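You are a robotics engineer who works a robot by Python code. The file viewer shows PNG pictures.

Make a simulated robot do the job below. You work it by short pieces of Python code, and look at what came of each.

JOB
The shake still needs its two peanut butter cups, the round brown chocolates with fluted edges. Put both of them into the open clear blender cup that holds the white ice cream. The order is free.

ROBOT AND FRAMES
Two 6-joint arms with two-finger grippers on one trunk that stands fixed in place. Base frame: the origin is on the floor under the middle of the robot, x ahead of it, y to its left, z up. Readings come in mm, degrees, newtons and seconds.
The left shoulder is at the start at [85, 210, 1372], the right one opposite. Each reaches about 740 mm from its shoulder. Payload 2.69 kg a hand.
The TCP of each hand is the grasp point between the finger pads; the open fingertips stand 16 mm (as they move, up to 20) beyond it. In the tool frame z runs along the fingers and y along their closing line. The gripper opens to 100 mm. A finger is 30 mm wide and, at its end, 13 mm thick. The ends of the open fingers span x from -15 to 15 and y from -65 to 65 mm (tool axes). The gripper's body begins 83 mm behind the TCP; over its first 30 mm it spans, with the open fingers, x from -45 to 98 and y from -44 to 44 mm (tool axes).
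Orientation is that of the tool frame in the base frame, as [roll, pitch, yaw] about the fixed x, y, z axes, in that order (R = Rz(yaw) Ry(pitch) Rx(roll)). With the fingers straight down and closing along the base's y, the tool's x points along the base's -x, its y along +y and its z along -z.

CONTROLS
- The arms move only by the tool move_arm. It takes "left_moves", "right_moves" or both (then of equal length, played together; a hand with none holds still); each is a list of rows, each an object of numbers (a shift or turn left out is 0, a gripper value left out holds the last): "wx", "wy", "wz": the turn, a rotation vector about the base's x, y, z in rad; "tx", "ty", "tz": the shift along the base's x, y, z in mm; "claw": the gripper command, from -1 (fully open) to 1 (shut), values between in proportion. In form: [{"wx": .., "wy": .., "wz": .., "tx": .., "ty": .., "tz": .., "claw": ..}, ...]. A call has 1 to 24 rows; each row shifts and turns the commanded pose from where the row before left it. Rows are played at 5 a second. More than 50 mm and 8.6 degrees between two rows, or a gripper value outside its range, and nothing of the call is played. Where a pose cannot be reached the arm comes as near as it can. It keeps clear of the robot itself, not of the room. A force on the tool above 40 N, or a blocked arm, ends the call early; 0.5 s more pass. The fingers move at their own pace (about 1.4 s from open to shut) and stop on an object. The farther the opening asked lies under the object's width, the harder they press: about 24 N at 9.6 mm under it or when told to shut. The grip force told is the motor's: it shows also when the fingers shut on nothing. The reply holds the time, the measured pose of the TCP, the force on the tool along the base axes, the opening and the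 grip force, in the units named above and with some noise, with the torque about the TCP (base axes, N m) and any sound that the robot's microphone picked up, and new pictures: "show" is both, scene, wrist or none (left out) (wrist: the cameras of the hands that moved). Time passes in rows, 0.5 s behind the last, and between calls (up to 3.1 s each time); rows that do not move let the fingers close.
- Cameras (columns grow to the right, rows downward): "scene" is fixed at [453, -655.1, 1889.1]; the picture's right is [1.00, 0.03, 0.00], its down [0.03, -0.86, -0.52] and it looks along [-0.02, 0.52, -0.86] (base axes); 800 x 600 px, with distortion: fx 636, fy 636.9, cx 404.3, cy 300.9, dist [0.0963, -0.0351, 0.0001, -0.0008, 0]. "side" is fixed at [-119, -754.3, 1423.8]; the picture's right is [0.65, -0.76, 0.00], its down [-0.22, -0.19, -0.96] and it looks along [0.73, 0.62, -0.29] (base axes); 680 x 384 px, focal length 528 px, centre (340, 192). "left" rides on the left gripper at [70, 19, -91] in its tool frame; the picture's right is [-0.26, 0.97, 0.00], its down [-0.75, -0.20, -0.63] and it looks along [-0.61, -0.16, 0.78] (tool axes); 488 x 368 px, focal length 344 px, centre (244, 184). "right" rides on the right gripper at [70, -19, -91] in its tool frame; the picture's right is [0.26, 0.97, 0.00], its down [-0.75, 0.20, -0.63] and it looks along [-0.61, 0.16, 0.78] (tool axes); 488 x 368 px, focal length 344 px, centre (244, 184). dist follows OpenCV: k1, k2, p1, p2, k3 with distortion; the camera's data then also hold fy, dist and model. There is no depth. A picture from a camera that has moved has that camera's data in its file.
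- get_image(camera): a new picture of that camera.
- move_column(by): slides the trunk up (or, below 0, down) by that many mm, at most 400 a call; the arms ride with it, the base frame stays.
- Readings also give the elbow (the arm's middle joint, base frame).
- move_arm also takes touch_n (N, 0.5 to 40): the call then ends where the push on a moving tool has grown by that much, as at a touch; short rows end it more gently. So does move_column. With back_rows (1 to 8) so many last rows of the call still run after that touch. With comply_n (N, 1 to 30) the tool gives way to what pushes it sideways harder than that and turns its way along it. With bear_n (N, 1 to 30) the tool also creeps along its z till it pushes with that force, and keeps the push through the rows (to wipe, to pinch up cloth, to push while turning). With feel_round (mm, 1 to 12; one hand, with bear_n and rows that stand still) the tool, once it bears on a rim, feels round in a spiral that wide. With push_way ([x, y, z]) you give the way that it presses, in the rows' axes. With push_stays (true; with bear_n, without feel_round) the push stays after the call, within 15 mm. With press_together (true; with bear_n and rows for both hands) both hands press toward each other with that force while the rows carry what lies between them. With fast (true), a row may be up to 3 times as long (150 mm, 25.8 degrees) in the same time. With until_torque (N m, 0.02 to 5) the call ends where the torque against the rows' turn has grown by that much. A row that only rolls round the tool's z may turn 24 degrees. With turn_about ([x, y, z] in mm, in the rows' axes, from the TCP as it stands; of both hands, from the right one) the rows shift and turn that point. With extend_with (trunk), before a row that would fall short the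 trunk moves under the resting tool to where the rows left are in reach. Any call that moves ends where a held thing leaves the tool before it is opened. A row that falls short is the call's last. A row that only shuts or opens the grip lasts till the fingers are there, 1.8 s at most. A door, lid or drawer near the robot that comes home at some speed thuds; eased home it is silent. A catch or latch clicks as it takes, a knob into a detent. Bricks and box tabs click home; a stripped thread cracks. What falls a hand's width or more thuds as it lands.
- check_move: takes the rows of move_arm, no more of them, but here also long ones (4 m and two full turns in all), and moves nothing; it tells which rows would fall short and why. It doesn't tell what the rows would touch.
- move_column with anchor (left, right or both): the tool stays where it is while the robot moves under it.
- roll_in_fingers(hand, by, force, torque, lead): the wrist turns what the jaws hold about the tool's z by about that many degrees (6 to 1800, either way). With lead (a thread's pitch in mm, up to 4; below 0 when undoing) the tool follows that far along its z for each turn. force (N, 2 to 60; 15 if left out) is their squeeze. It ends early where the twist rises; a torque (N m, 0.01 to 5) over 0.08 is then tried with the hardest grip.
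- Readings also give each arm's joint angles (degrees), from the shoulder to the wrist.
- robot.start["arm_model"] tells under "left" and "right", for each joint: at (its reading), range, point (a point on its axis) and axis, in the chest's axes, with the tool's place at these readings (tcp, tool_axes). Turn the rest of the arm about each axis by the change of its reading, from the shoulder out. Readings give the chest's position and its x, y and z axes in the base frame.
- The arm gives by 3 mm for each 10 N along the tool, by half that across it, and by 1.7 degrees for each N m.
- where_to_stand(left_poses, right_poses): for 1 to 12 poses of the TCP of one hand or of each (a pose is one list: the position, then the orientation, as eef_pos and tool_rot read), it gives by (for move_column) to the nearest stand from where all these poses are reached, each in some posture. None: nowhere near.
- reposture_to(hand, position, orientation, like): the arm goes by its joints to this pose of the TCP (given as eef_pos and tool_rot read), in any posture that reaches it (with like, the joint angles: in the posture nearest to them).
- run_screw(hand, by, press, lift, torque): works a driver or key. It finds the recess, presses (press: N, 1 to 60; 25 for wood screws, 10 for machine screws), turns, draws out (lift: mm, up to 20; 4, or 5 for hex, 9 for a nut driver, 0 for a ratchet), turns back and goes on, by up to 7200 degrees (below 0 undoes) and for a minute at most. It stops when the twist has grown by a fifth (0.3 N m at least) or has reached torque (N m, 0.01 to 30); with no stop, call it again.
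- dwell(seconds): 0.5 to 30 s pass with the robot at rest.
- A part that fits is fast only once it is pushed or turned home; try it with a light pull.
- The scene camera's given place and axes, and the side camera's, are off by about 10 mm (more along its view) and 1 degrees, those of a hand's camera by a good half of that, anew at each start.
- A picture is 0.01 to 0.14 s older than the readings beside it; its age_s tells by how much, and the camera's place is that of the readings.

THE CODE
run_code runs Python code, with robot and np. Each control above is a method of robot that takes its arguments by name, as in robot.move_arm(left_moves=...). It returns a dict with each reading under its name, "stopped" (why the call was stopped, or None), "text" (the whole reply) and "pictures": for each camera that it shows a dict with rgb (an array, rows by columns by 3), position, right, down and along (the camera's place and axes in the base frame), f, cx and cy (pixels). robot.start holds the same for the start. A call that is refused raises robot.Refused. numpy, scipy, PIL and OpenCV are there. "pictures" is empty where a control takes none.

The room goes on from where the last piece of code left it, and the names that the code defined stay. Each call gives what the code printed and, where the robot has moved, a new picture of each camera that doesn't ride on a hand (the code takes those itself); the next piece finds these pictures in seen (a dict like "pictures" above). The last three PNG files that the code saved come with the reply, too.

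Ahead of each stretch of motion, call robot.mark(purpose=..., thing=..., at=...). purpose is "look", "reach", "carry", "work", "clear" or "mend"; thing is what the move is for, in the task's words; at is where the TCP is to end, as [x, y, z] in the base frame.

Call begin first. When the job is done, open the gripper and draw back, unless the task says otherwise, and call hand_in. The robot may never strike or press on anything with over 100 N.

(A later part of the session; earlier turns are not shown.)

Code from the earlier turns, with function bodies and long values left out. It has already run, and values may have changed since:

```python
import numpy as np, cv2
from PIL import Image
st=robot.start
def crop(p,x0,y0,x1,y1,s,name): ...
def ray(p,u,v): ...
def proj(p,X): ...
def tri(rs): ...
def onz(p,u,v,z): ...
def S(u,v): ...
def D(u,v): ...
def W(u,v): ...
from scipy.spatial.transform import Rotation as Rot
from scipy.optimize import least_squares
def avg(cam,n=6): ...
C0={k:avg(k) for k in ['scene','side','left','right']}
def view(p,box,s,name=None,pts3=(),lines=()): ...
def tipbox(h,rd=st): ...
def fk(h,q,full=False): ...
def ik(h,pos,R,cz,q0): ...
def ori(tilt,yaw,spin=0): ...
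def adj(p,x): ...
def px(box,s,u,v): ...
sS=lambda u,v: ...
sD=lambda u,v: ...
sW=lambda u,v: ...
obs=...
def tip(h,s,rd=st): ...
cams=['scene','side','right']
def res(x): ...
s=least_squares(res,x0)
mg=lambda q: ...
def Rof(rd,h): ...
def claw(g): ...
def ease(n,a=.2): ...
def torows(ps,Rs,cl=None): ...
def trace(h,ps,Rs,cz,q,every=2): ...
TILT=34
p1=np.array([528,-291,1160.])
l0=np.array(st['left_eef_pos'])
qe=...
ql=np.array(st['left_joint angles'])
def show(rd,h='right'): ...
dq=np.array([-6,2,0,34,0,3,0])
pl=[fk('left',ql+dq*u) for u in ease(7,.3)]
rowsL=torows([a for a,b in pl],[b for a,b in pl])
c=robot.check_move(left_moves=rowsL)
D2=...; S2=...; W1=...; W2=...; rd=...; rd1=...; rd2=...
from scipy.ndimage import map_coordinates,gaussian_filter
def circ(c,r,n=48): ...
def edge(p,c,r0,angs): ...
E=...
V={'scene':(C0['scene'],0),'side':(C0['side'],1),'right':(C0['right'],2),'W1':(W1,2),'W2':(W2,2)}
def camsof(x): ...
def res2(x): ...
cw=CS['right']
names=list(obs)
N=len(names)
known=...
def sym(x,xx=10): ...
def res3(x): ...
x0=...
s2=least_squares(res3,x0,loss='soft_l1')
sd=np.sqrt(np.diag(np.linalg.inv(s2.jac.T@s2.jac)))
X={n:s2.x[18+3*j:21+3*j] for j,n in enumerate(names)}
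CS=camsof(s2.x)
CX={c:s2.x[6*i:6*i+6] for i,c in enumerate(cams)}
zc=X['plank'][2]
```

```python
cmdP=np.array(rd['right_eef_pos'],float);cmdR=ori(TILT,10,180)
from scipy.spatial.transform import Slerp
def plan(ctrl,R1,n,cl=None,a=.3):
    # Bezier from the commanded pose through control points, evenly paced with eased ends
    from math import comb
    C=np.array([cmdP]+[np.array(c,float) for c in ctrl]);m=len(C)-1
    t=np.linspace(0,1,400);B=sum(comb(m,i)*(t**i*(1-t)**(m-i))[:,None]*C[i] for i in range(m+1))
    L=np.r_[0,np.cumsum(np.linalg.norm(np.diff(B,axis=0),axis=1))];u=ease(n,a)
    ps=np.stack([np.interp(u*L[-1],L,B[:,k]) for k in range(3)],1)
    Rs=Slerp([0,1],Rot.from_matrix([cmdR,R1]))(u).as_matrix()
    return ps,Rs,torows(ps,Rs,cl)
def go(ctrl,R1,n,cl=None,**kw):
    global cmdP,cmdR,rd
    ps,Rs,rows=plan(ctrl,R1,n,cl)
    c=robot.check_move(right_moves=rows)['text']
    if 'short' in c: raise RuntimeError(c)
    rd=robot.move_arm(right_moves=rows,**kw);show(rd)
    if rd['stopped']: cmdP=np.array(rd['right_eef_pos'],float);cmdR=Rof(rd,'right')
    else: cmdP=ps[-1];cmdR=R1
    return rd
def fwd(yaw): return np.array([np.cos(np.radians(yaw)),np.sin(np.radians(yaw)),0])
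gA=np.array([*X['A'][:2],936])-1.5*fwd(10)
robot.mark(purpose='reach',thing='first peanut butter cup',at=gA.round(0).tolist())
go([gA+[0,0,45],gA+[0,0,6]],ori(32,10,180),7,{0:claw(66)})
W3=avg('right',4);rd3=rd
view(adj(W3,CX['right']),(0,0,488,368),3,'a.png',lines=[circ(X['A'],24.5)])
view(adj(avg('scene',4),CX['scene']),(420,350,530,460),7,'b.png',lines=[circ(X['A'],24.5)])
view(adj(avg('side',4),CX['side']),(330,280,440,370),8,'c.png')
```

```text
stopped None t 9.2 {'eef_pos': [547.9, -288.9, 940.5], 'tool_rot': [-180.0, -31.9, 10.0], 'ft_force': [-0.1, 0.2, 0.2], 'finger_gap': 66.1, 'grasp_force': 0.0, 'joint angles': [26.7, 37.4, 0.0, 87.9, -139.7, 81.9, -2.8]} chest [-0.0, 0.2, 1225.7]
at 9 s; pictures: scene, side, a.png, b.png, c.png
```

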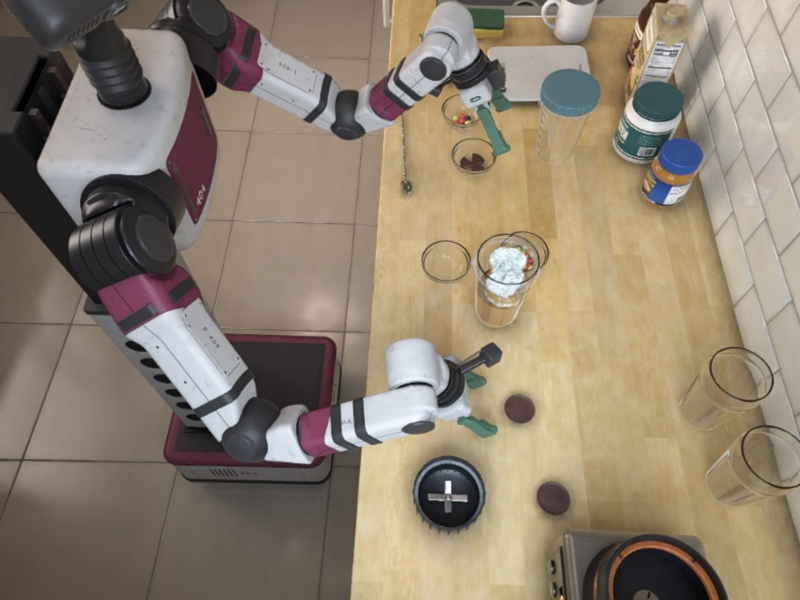

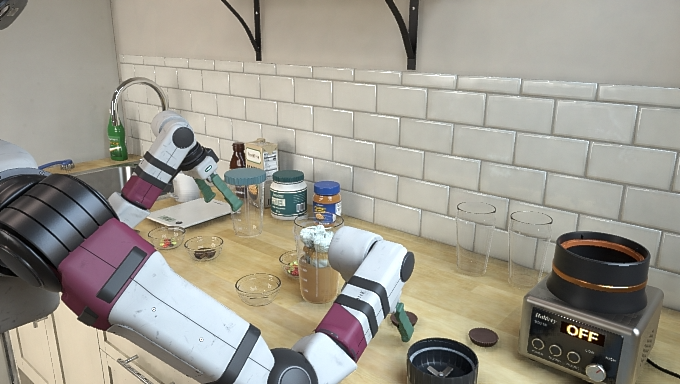

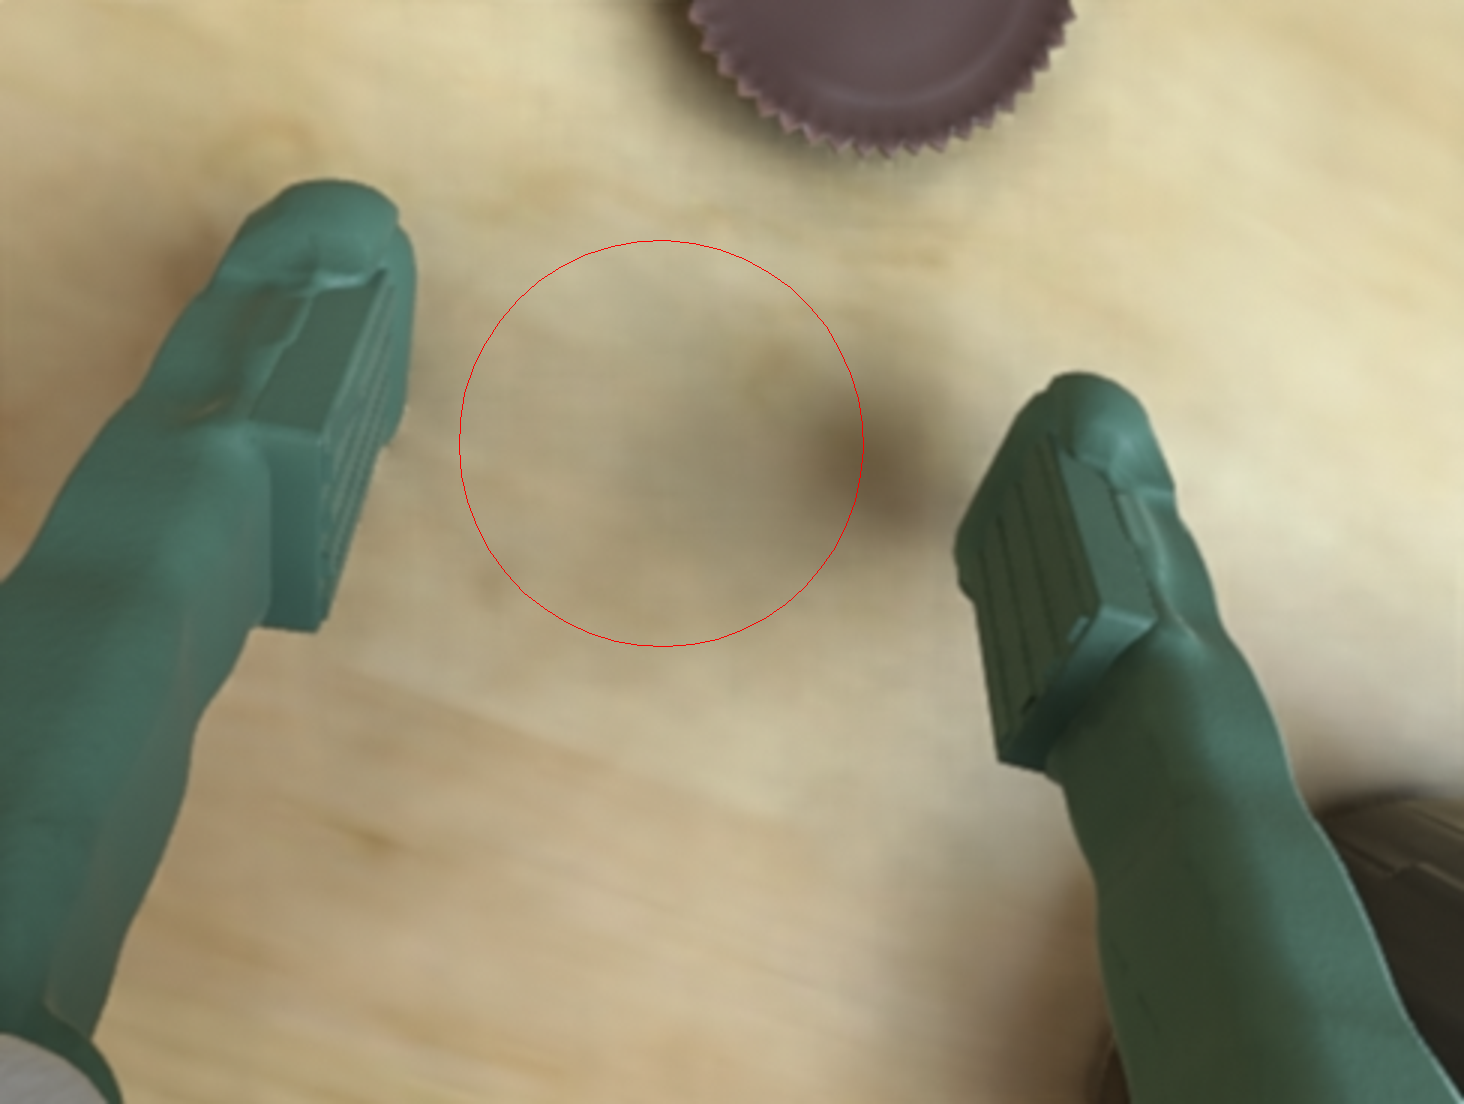

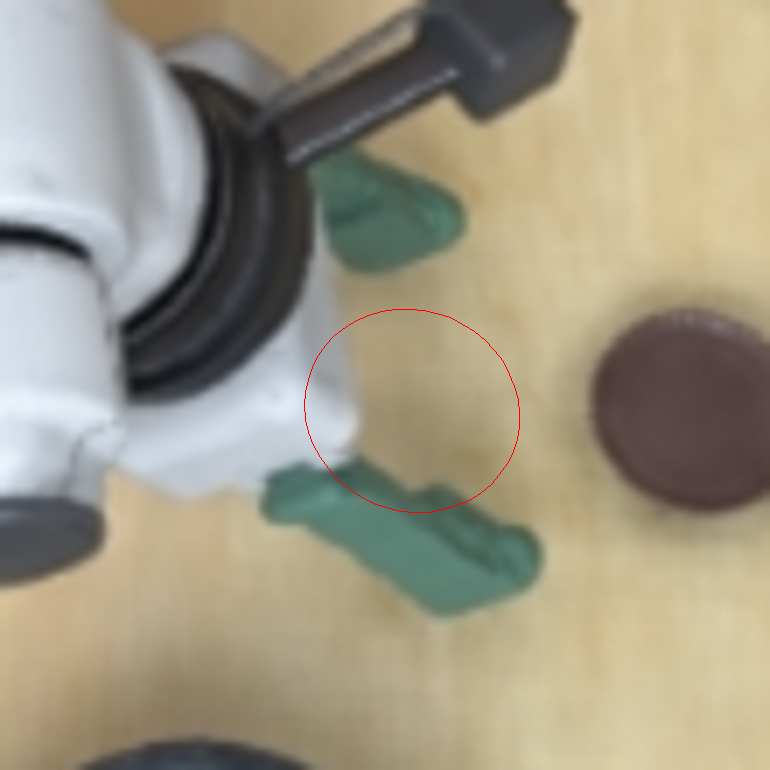

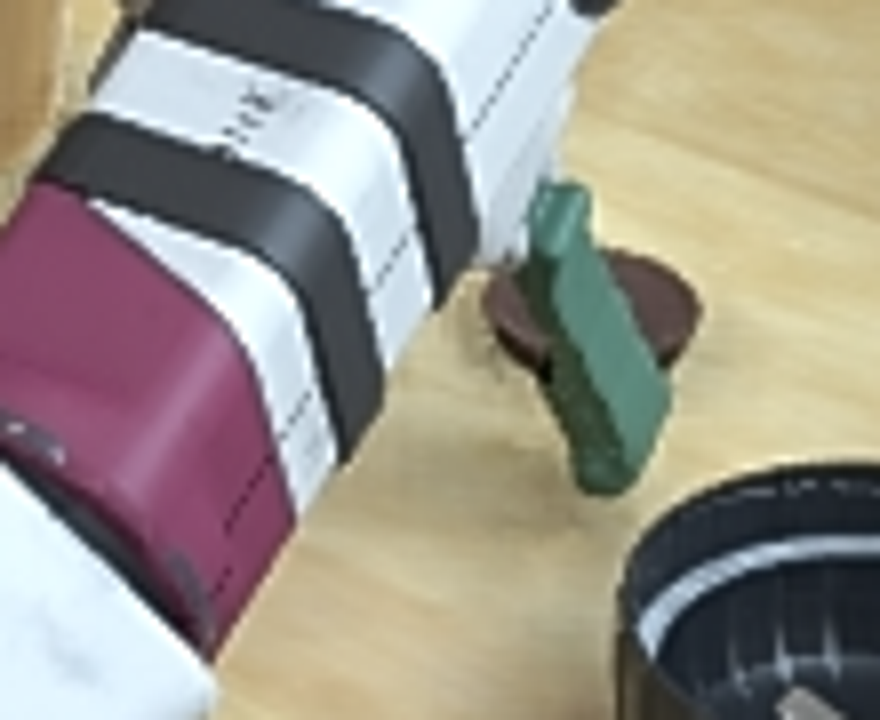

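```python
print(rd['text'])
S3=avg('scene',6);D3=avg('side',6);W3=avg('right',4)
def blob(p,X0,r=36):
    uv=proj(p,circ(X0,r));m=np.zeros(p['rgb'].shape[:2],np.uint8);cv2.fillPoly(m,[uv.round().astype(np.int32)],1)
    im=p['rgb'].astype(int);k=((im[...,1]<112)&(im[...,0]>im[...,1])&(im[...,1]-im[...,2]<28)&(m>0)).astype(np.uint8)
    c=max(cv2.findContours(k,cv2.RETR_EXTERNAL,cv2.CHAIN_APPROX_NONE)[0],key=cv2.contourArea)[:,0]
    Q=np.array([onz(p,*q,X0[2])[:2] for q in c if 1<q[1]<p['rgb'].shape[0]-2 and 1<q[0]<p['rgb'].shape[1]-2])
    f=least_squares(lambda x:np.linalg.norm(Q-x[:2],axis=1)-x[2],[X0[0],X0[1],24],loss='soft_l1');return f.x.round(1)
cs3=adj(S3,CX['scene']);g=onz(cs3,519,408,922.4)
print('A before',blob(CS['scene'],X['A']),'A now',blob(cs3,g),'hand',blob(adj(W3,CX['right']),g))
print('B before',blob(CS['scene'],X['B']),'B now',blob(cs3,X['B']))
d=np.abs(S3['rgb'].astype(int)-C0['scene']['rgb'].astype(int)).max(2)
Image.fromarray(np.clip(d*4,0,255).astype(np.uint8)).save('a.png')
```

```text
time: 9.2
left_eef_pos: [588.0, 208.3, 1051.8]
left_tool_rot: [-176.6, 30.8, 177.2]
left_ft_force: [-0.2, 0.8, 0.1]
left_wrist_torque: [0.01, 0.02, -0.01]
left_finger_gap: 99.8
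left_grasp_force: 0.0
left_joint angles: [47.3, 9.1, 0.0, 98.2, 12.5, -111.8, 13.6]
left_elbow: [313.0, 223.8, 1052.6]
right_eef_pos: [547.9, -288.9, 940.5]
right_tool_rot: [-180.0, -31.9, 10.0]
right_ft_force: [-0.1, 0.2, 0.2]
right_wrist_torque: [-0.03, 0.04, -0.01]
right_finger_gap: 66.1
right_grasp_force: 0.0
right_joint angles: [26.7, 37.4, 0.0, 87.9, -139.7, 81.9, -2.8]
right_elbow: [224.9, -372.0, 1036.7]
right joints allow a turn about the tool's z of: [170.0, -170.0]
trunk travel left (down, up): [-783.0, 157.0]
chest position: [-0.0, 0.2, 1225.7]
chest axes: [[1.0, 0.0, -0.0002], [0.0, 1.0, 0.0001], [0.0002, -0.0001, 1.0]]
A before [ 548.8 -287.9   23.6] A now [ 613.6 -286.5   23.8] hand [ 615.8 -284.6   28.6]
B before [ 655.5 -426.6   25.7] B now [ 655.5 -426.6   25.7]
at 9 s; pictures: a.png
```

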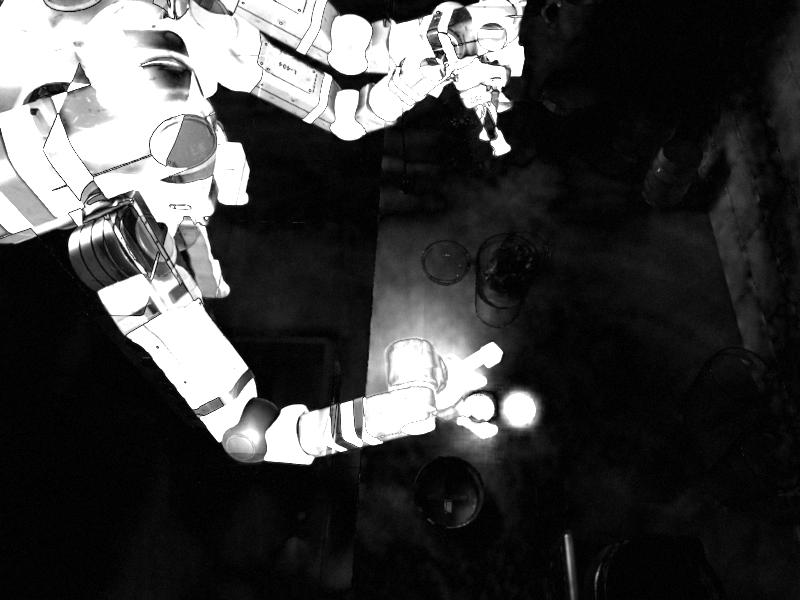

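```python
X['A']=np.array([613.7,-286.9,922.4])
gA=np.array([*X['A'][:2],936])-1.5*fwd(10)
cmdP=np.array(rd['right_eef_pos'],float)
robot.mark(purpose='reach',thing='first peanut butter cup, at its new place',at=gA.round(0).tolist())
go([cmdP+[15,0,14],gA+[-10,0,20],gA+[0,0,4]],ori(32,10,180),6)
W4=avg('right',4);rd4=rd
view(adj(W4,CX['right']),(0,0,488,368),3,'a.png',lines=[circ(X['A'],24.5)],pts3=[X['A']])
view(adj(avg('side',4),CX['side']),(350,270,460,360),8,'c.png')
```

```text
stopped None t 10.9 {'eef_pos': [611.9, -286.4, 939.8], 'tool_rot': [180.0, -32.1, 10.2], 'ft_force': [-0.3, 0.3, -0.2], 'finger_gap': 66.1, 'grasp_force': 0.0, 'joint angles': [38.2, 32.8, 0.0, 67.4, -143.4, 76.0, -10.8]} chest [-0.2, 0.1, 1225.7]
at 11 s; pictures: scene, side, a.png, c.png
```

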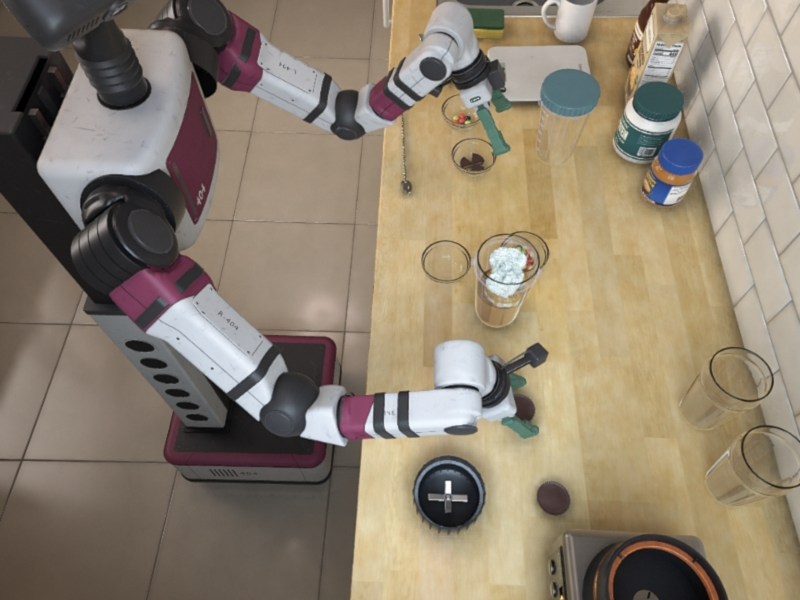

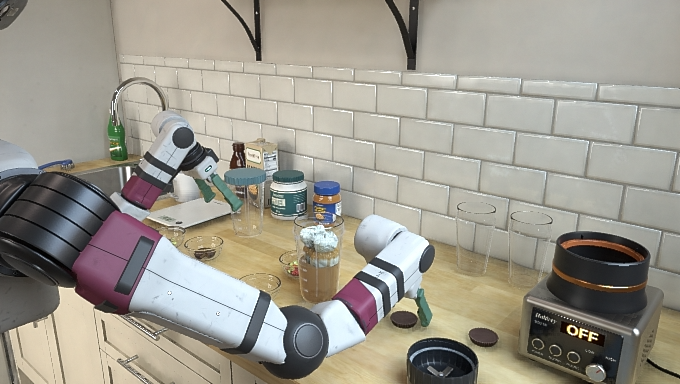

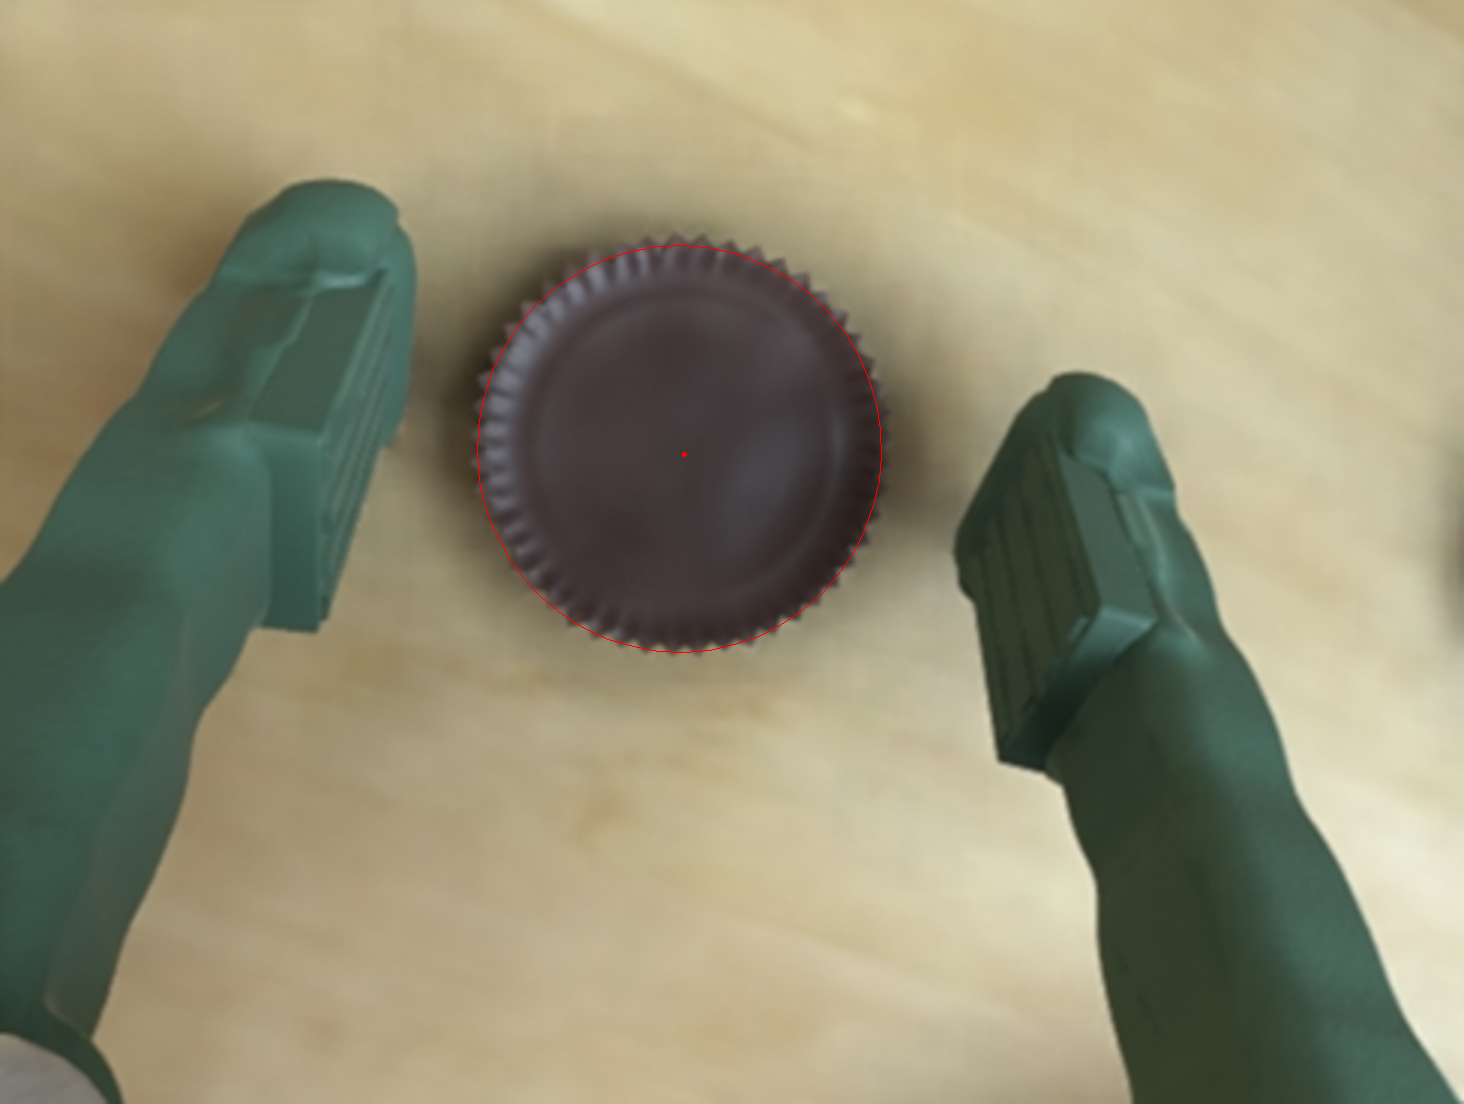

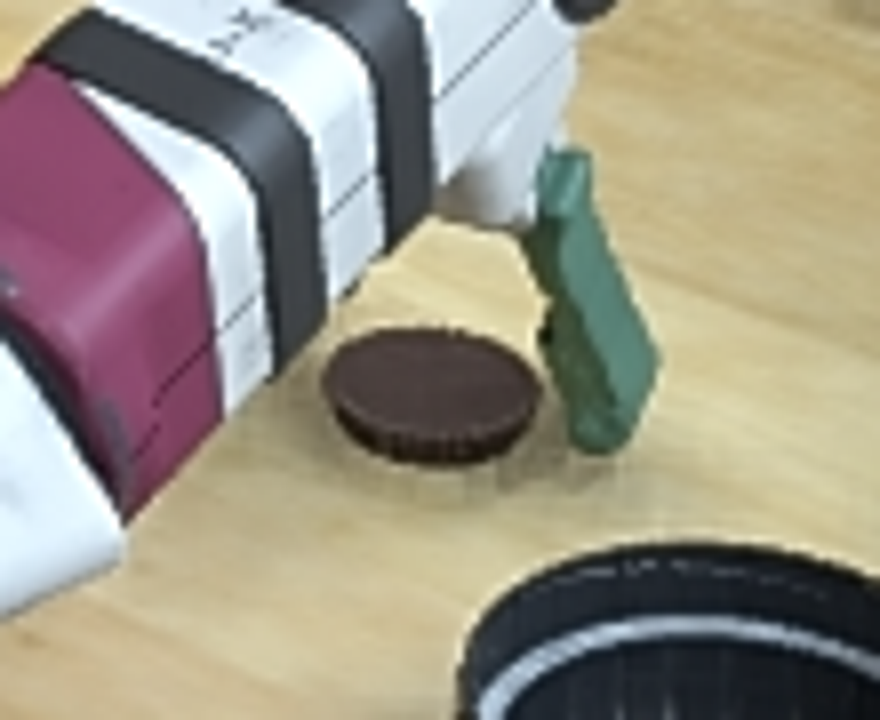

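```python
robot.mark(purpose='reach',thing='first peanut butter cup',at=[612,-287,935])
rd=robot.move_arm(right_moves=[dict(tz=-2),dict(tz=-1.5),dict(tz=-1.5),dict(tz=-1),dict(tz=-1),dict(tz=-1),dict(tz=-1),dict(tz=1.5)],touch_n=2,back_rows=1);show(rd);print(rd['text'][:300])
if rd['stopped']:
    rd=robot.move_arm(right_moves=[dict(claw=claw(43))]);show(rd)
W5=avg('right',4);rd5=rd
view(adj(W5,CX['right']),(0,0,488,368),3,'a.png',lines=[circ(X['A'],24.5)],pts3=[X['A']])
view(adj(avg('side',4),CX['side']),(350,270,460,360),8,'c.png')
```

```text
stopped None t 12.9 {'eef_pos': [611.3, -286.4, 932.6], 'tool_rot': [180.0, -32.1, 10.1], 'ft_force': [0.4, 0.1, -0.6], 'finger_gap': 66.1, 'grasp_force': 0.1, 'joint angles': [37.8, 32.4, 0.0, 66.6, -143.6, 74.8, -11.3]} chest [0.1, 0.2, 1225.7]
time: 12.9
left_eef_pos: [588.0, 208.3, 1051.6]
left_tool_rot: [-176.6, 30.8, 177.2]
left_ft_force: [0.6, -0.3, -0.1]
left_wrist_torque: [0.0, 0.0, -0.01]
left_finger_gap: 99.8
left_grasp_force: 0.0
left_joint angles: [47.3, 9.1, 0.0, 98.2, 12.5, -111.8, 13.6]
left_elbow: [313.0, 223.8, 1052.6]
righ
at 13 s; pictures: scene, side, a.png, c.png
```

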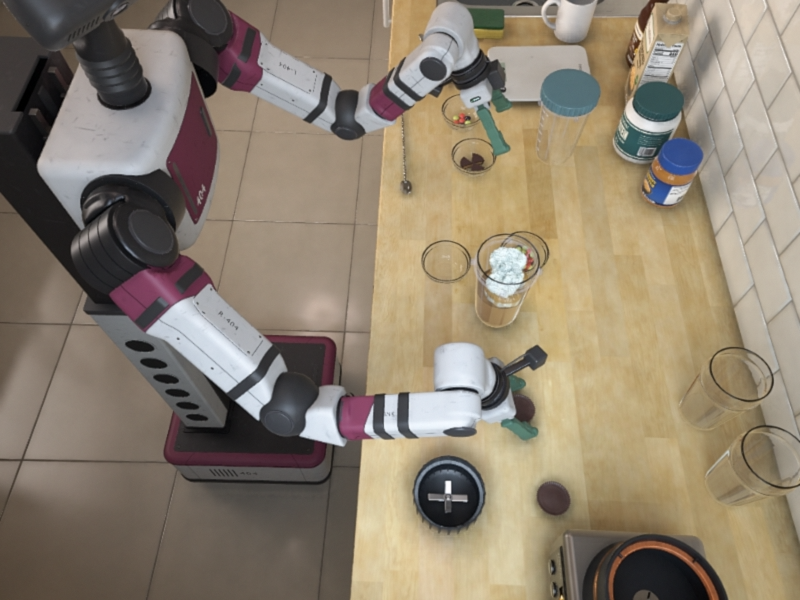

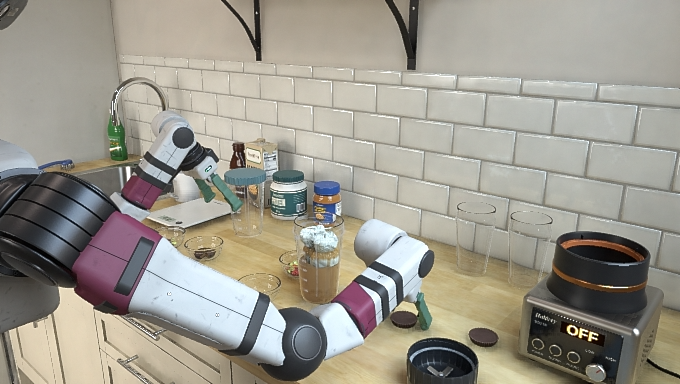

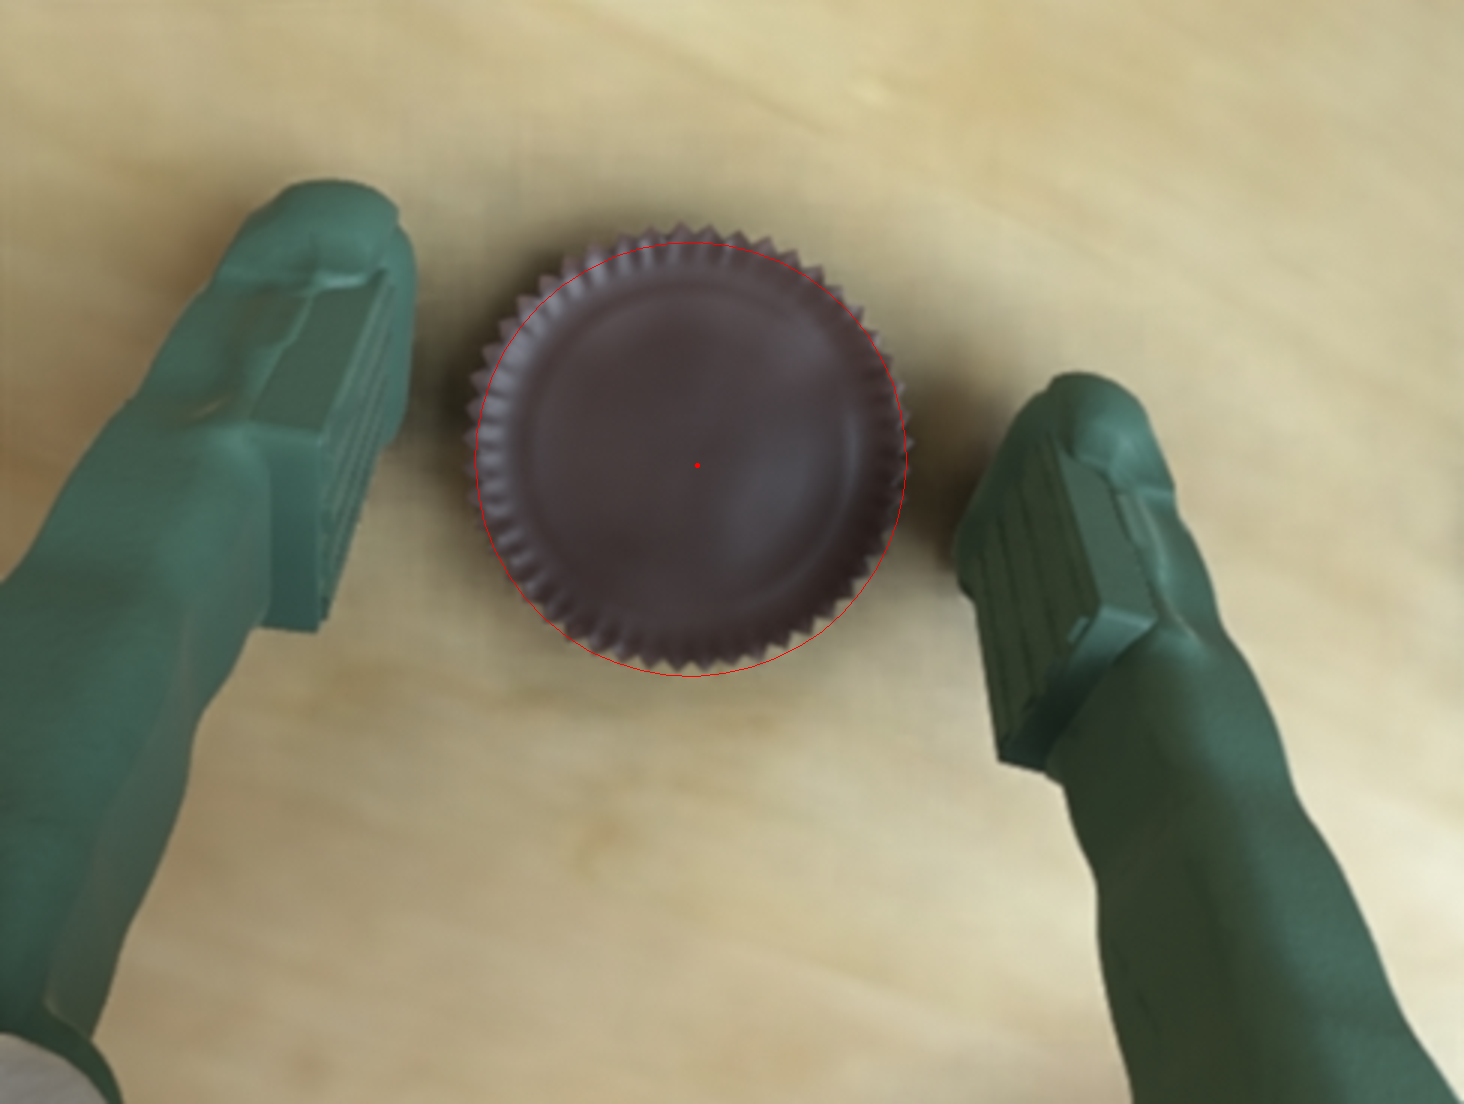

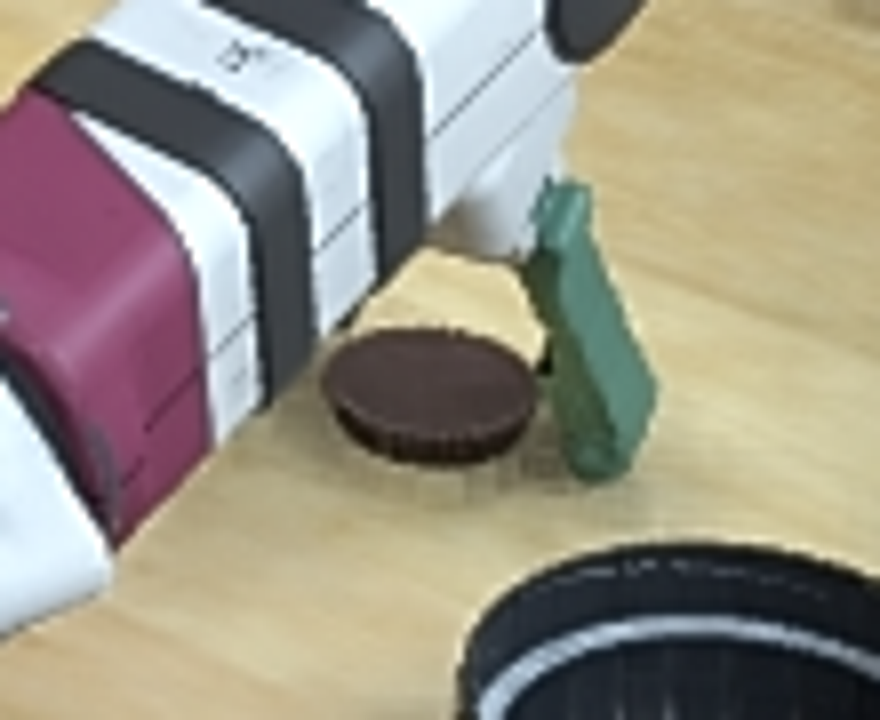

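```python
rd=robot.move_arm(right_moves=[dict(claw=claw(43))]);show(rd)
W6=avg('right',4);rd6=rd
view(adj(W6,CX['right']),(0,0,488,368),3,'a.png',lines=[circ(X['A'],24.5)],pts3=[X['A']])
view(adj(avg('side',4),CX['side']),(350,270,460,360),8,'c.png')
# ice cream top, from the first pictures
print(tri([ray(CS['scene'],*px((460,220),8,380,365)),ray(CS['side'],*px((280,200),8,320,215))]))
print(tri([ray(CS['right'],*px((250,150),7,370,685)),ray(CS['side'],*px((280,200),8,325,203))]))
cmdP=np.array(rd['right_eef_pos'],float)
for off in (14,-14):
  tgt=np.array([*X['rim'][:2],1106])+(off-3)*fwd(20)
  ps,Rs,rows=plan([cmdP+[0,0,150],[cmdP[0]-5,cmdP[1]+30,1150],tgt+[0,-40,35],tgt],ori(32,20,180),14)
  trace('right',ps,Rs,1226,rd['right_joint angles'],1)
```

```text
stopped None t 13.9 {'eef_pos': [611.5, -286.4, 932.7], 'tool_rot': [180.0, -32.1, 10.1], 'ft_force': [0.4, -0.3, 1.5], 'finger_gap': 49.5, 'grasp_force': 13.6, 'joint angles': [37.9, 32.3, 0.0, 66.4, -143.6, 74.7, -11.4]} chest [-0.2, 0.2, 1225.7]
(array([ 584.8, -105.5, 1063.1]), [0.8, 0.8])
(array([ 615.3,  -78.4, 1051.5]), [0.4, 0.4])
0 [ 612. -286.  933.] [  38.   32.    0.   67. -144.   75.  -11.] 0.0 elbow [ 273. -343. 1058.]
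1 [ 611. -286.  937.] [  38.   33.    0.   67. -143.   75.  -11.] 0.0 elbow [ 273. -344. 1059.]
2 [ 611. -286.  949.] [  39.   33.    0.   68. -143.   77.  -11.] 0.0 elbow [ 276. -346. 1064.]
3 [ 611. -286.  969.] [  40.   35.    0.   70. -142.   80.  -10.] 0.0 elbow [ 280. -350. 1072.]
4 [ 611. -283.  998.] [  42.   36.    0.   72. -140.   84.   -9.] 0.0 elbow [ 287. -354. 1085.]
5 [ 610. -278. 1032.] [  46.   38.    0.   74. -139.   89.   -8.] 0.0 elbow [ 296. -356. 1101.]
6 [ 609. -268. 1064.] [  50.   38.    0.   75. -138.   94.   -7.] 0.0 elbow [ 306. -354. 1116.]
7 [ 607. -251. 1094.] [  53.   37.    0.   76. -138.   98.   -5.] 0.0 elbow [ 318. -346. 1130.]
8 [ 604. -225. 1116.] [  57.   35.    0.   78. -140.  102.   -3.] 0.0 elbow [ 330. -332. 1139.]
9 [ 601. -193. 1127.] [  59.   31.    0.   80. -142.  106.   -1.] 0.0 elbow [ 340. -311. 1142.]
10 [ 598. -159. 1128.] [  61.   26.    0.   81. -146.  108.    1.] 0.0 elbow [ 347. -287. 1138.]
11 [ 596. -131. 1123.] [  61.   22.    0.   82. -150.  108.    1.] 0.0 elbow [ 350. -266. 1132.]
12 [ 595. -112. 1115.] [  60.   19.    0.   83. -152.  108.    1.] 0.0 elbow [ 350. -251. 1125.]
13 [ 595. -102. 1109.] [  60.   17.    0.   83. -154.  108.    1.] 0.0 elbow [ 349. -243. 1120.]
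14 [ 595.  -98. 1106.] [  60.   16.    0.   83. -155.  107.    1.] 0.0 elbow [ 349. -240. 1118.]
0 [ 612. -286.  933.] [  38.   32.    0.   67. -144.   75.  -11.] 0.0 elbow [ 273. -343. 1058.]
1 [ 611. -286.  937.] [  38.   33.    0.   67. -143.   75.  -11.] 0.0 elbow [ 273. -344. 1059.]
2 [ 611. -286.  949.] [  39.   33.    0.   68. -143.   77.  -11.] 0.0 elbow [ 276. -346. 1064.]
3 [ 611. -286.  969.] [  40.   35.    0.   70. -142.   80.  -10.] 0.0 elbow [ 280. -350. 1072.]
4 [ 611. -284.  997.] [  42.   36.    0.   72. -140.   84.   -9.] 0.0 elbow [ 286. -354. 1084.]
5 [ 610. -279. 1030.] [  46.   38.    0.   74. -139.   89.   -8.] 0.0 elbow [ 295. -357. 1100.]
6 [ 607. -269. 1063.] [  49.   38.    0.   75. -138.   94.   -7.] 0.0 elbow [ 305. -356. 1115.]
7 [ 603. -253. 1092.] [  52.   38.    0.   77. -137.   98.   -5.] 0.0 elbow [ 315. -350. 1128.]
8 [ 596. -229. 1115.] [  55.   36.    0.   80. -138.  103.   -2.] 0.0 elbow [ 325. -338. 1136.]
9 [ 588. -199. 1127.] [  57.   33.    0.   84. -140.  107.    1.] 0.0 elbow [ 334. -321. 1137.]
10 [ 579. -166. 1128.] [  58.   28.    0.   87. -143.  110.    3.] 0.0 elbow [ 340. -299. 1131.]
11 [ 573. -140. 1123.] [  58.   24.    0.   90. -147.  112.    4.] 0.0 elbow [ 343. -279. 1122.]
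12 [ 570. -121. 1115.] [  57.   20.    0.   91. -150.  112.    4.] 0.0 elbow [ 342. -264. 1113.]
13 [ 569. -111. 1109.] [  57.   18.    0.   91. -152.  112.    4.] 0.0 elbow [ 341. -255. 1107.]
14 [ 569. -108. 1106.] [  56.   18.    0.   92. -152.  112.    3.] 0.0 elbow [ 341. -252. 1105.]
at 14 s; pictures: scene, side, a.png, c.png
```

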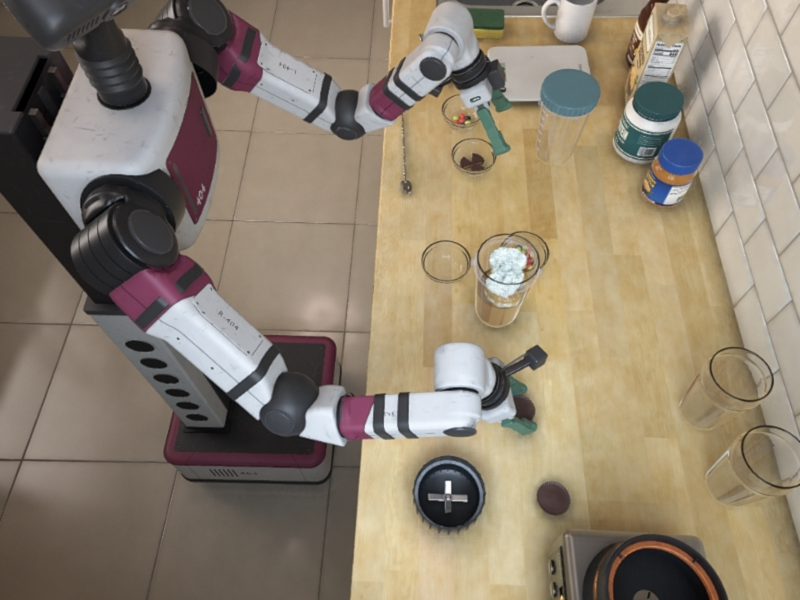

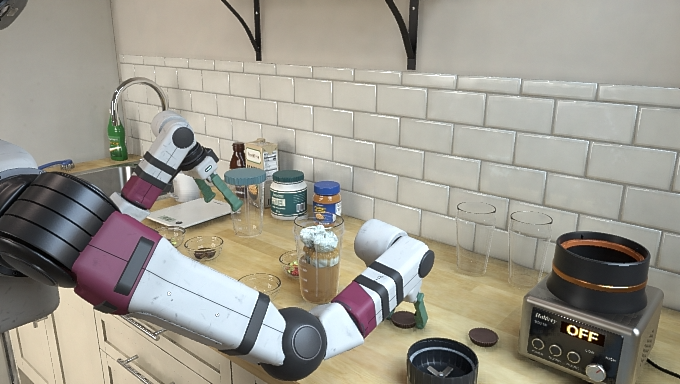

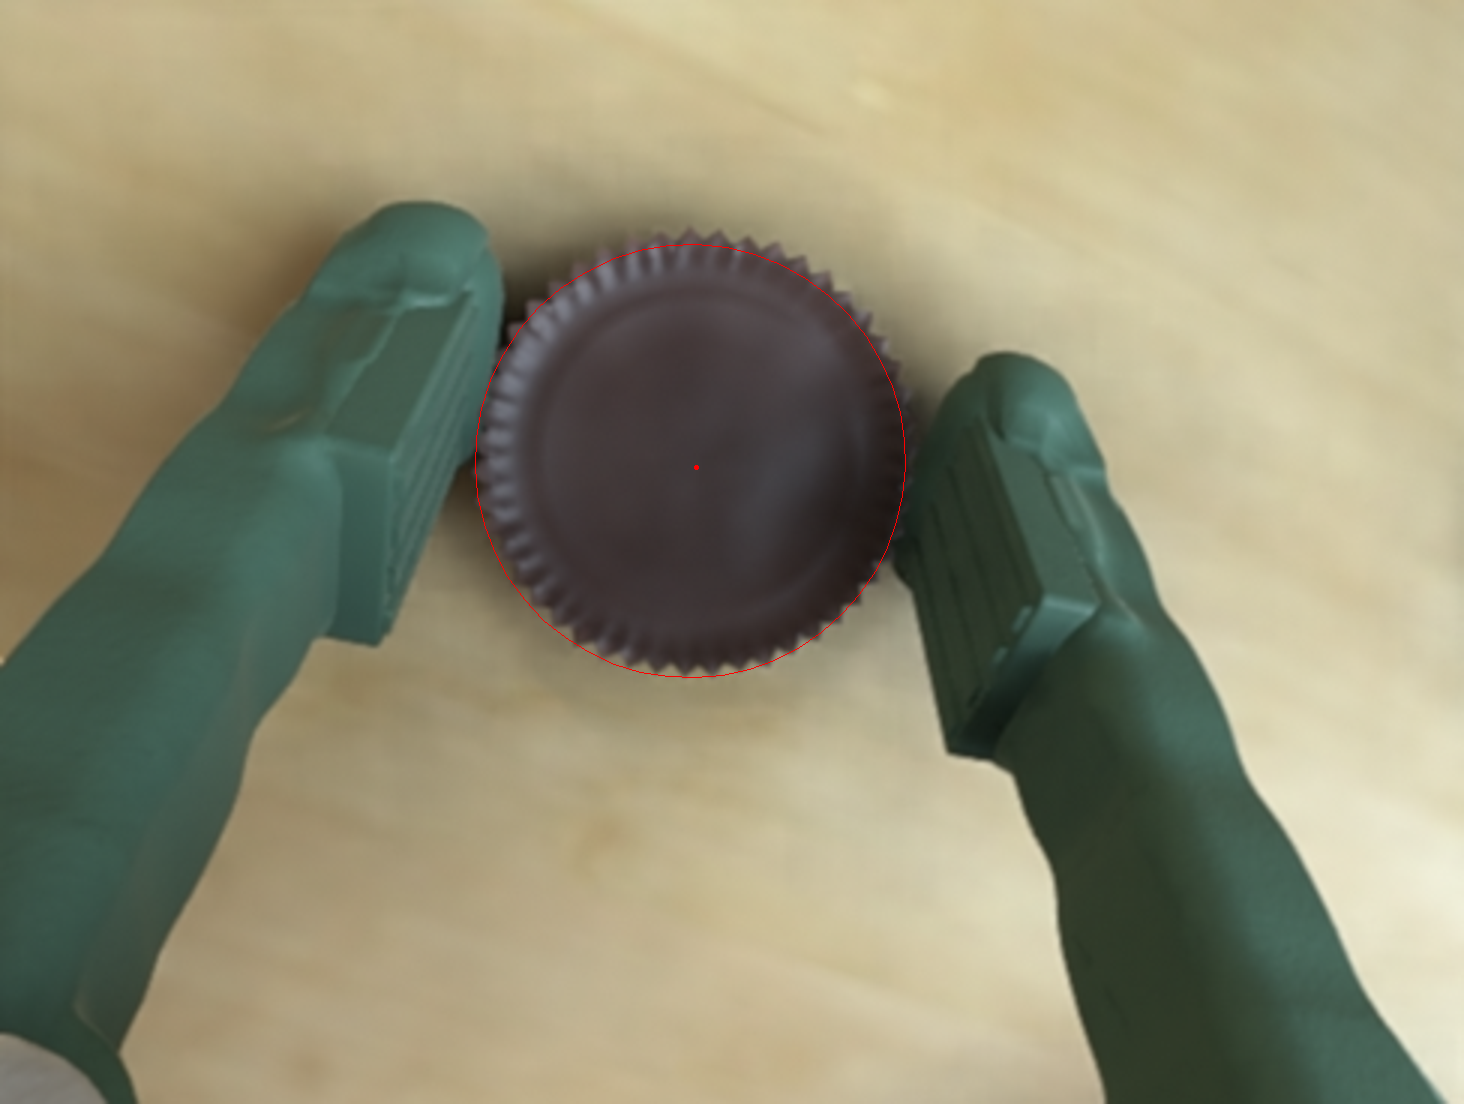

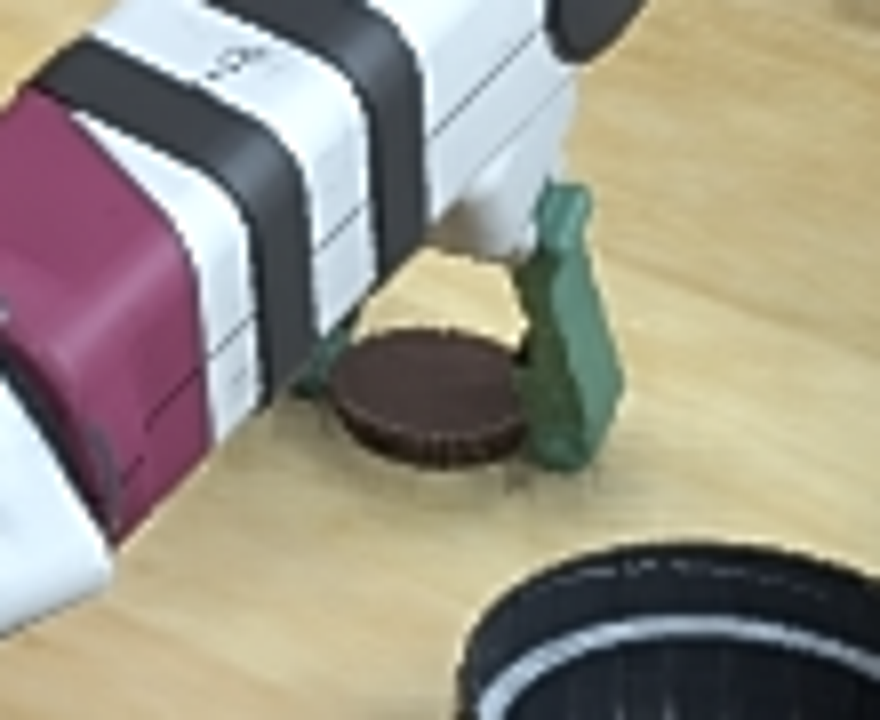

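```python
robot.mark(purpose='carry',thing='first peanut butter cup, into the blender cup',at=[592,-100,1100])
go([cmdP+[0,0,130],[606,-268,1128],[594,-160,1128]],ori(32,20,180),11)
W7=avg('right',4);rd7=rd
view(adj(W7,CX['right']),(0,0,488,368),3,'a.png',lines=[circ(X['rim'],48)],pts3=[X['rim']-[0,0,15]])
view(adj(avg('side',4),CX['side']),(270,150,400,320),6,'c.png',lines=[circ(X['rim'],48)])
```

```text
stopped None t 16.6 {'eef_pos': [594.8, -161.2, 1128.0], 'tool_rot': [-180.0, -32.2, 19.9], 'ft_force': [0.4, -1.2, -0.2], 'finger_gap': 49.5, 'grasp_force': 13.9, 'joint angles': [60.1, 27.1, 0.0, 81.9, -144.3, 107.4, -0.7]} chest [-0.1, 0.2, 1225.7]
at 17 s; pictures: scene, side, a.png, c.png
```

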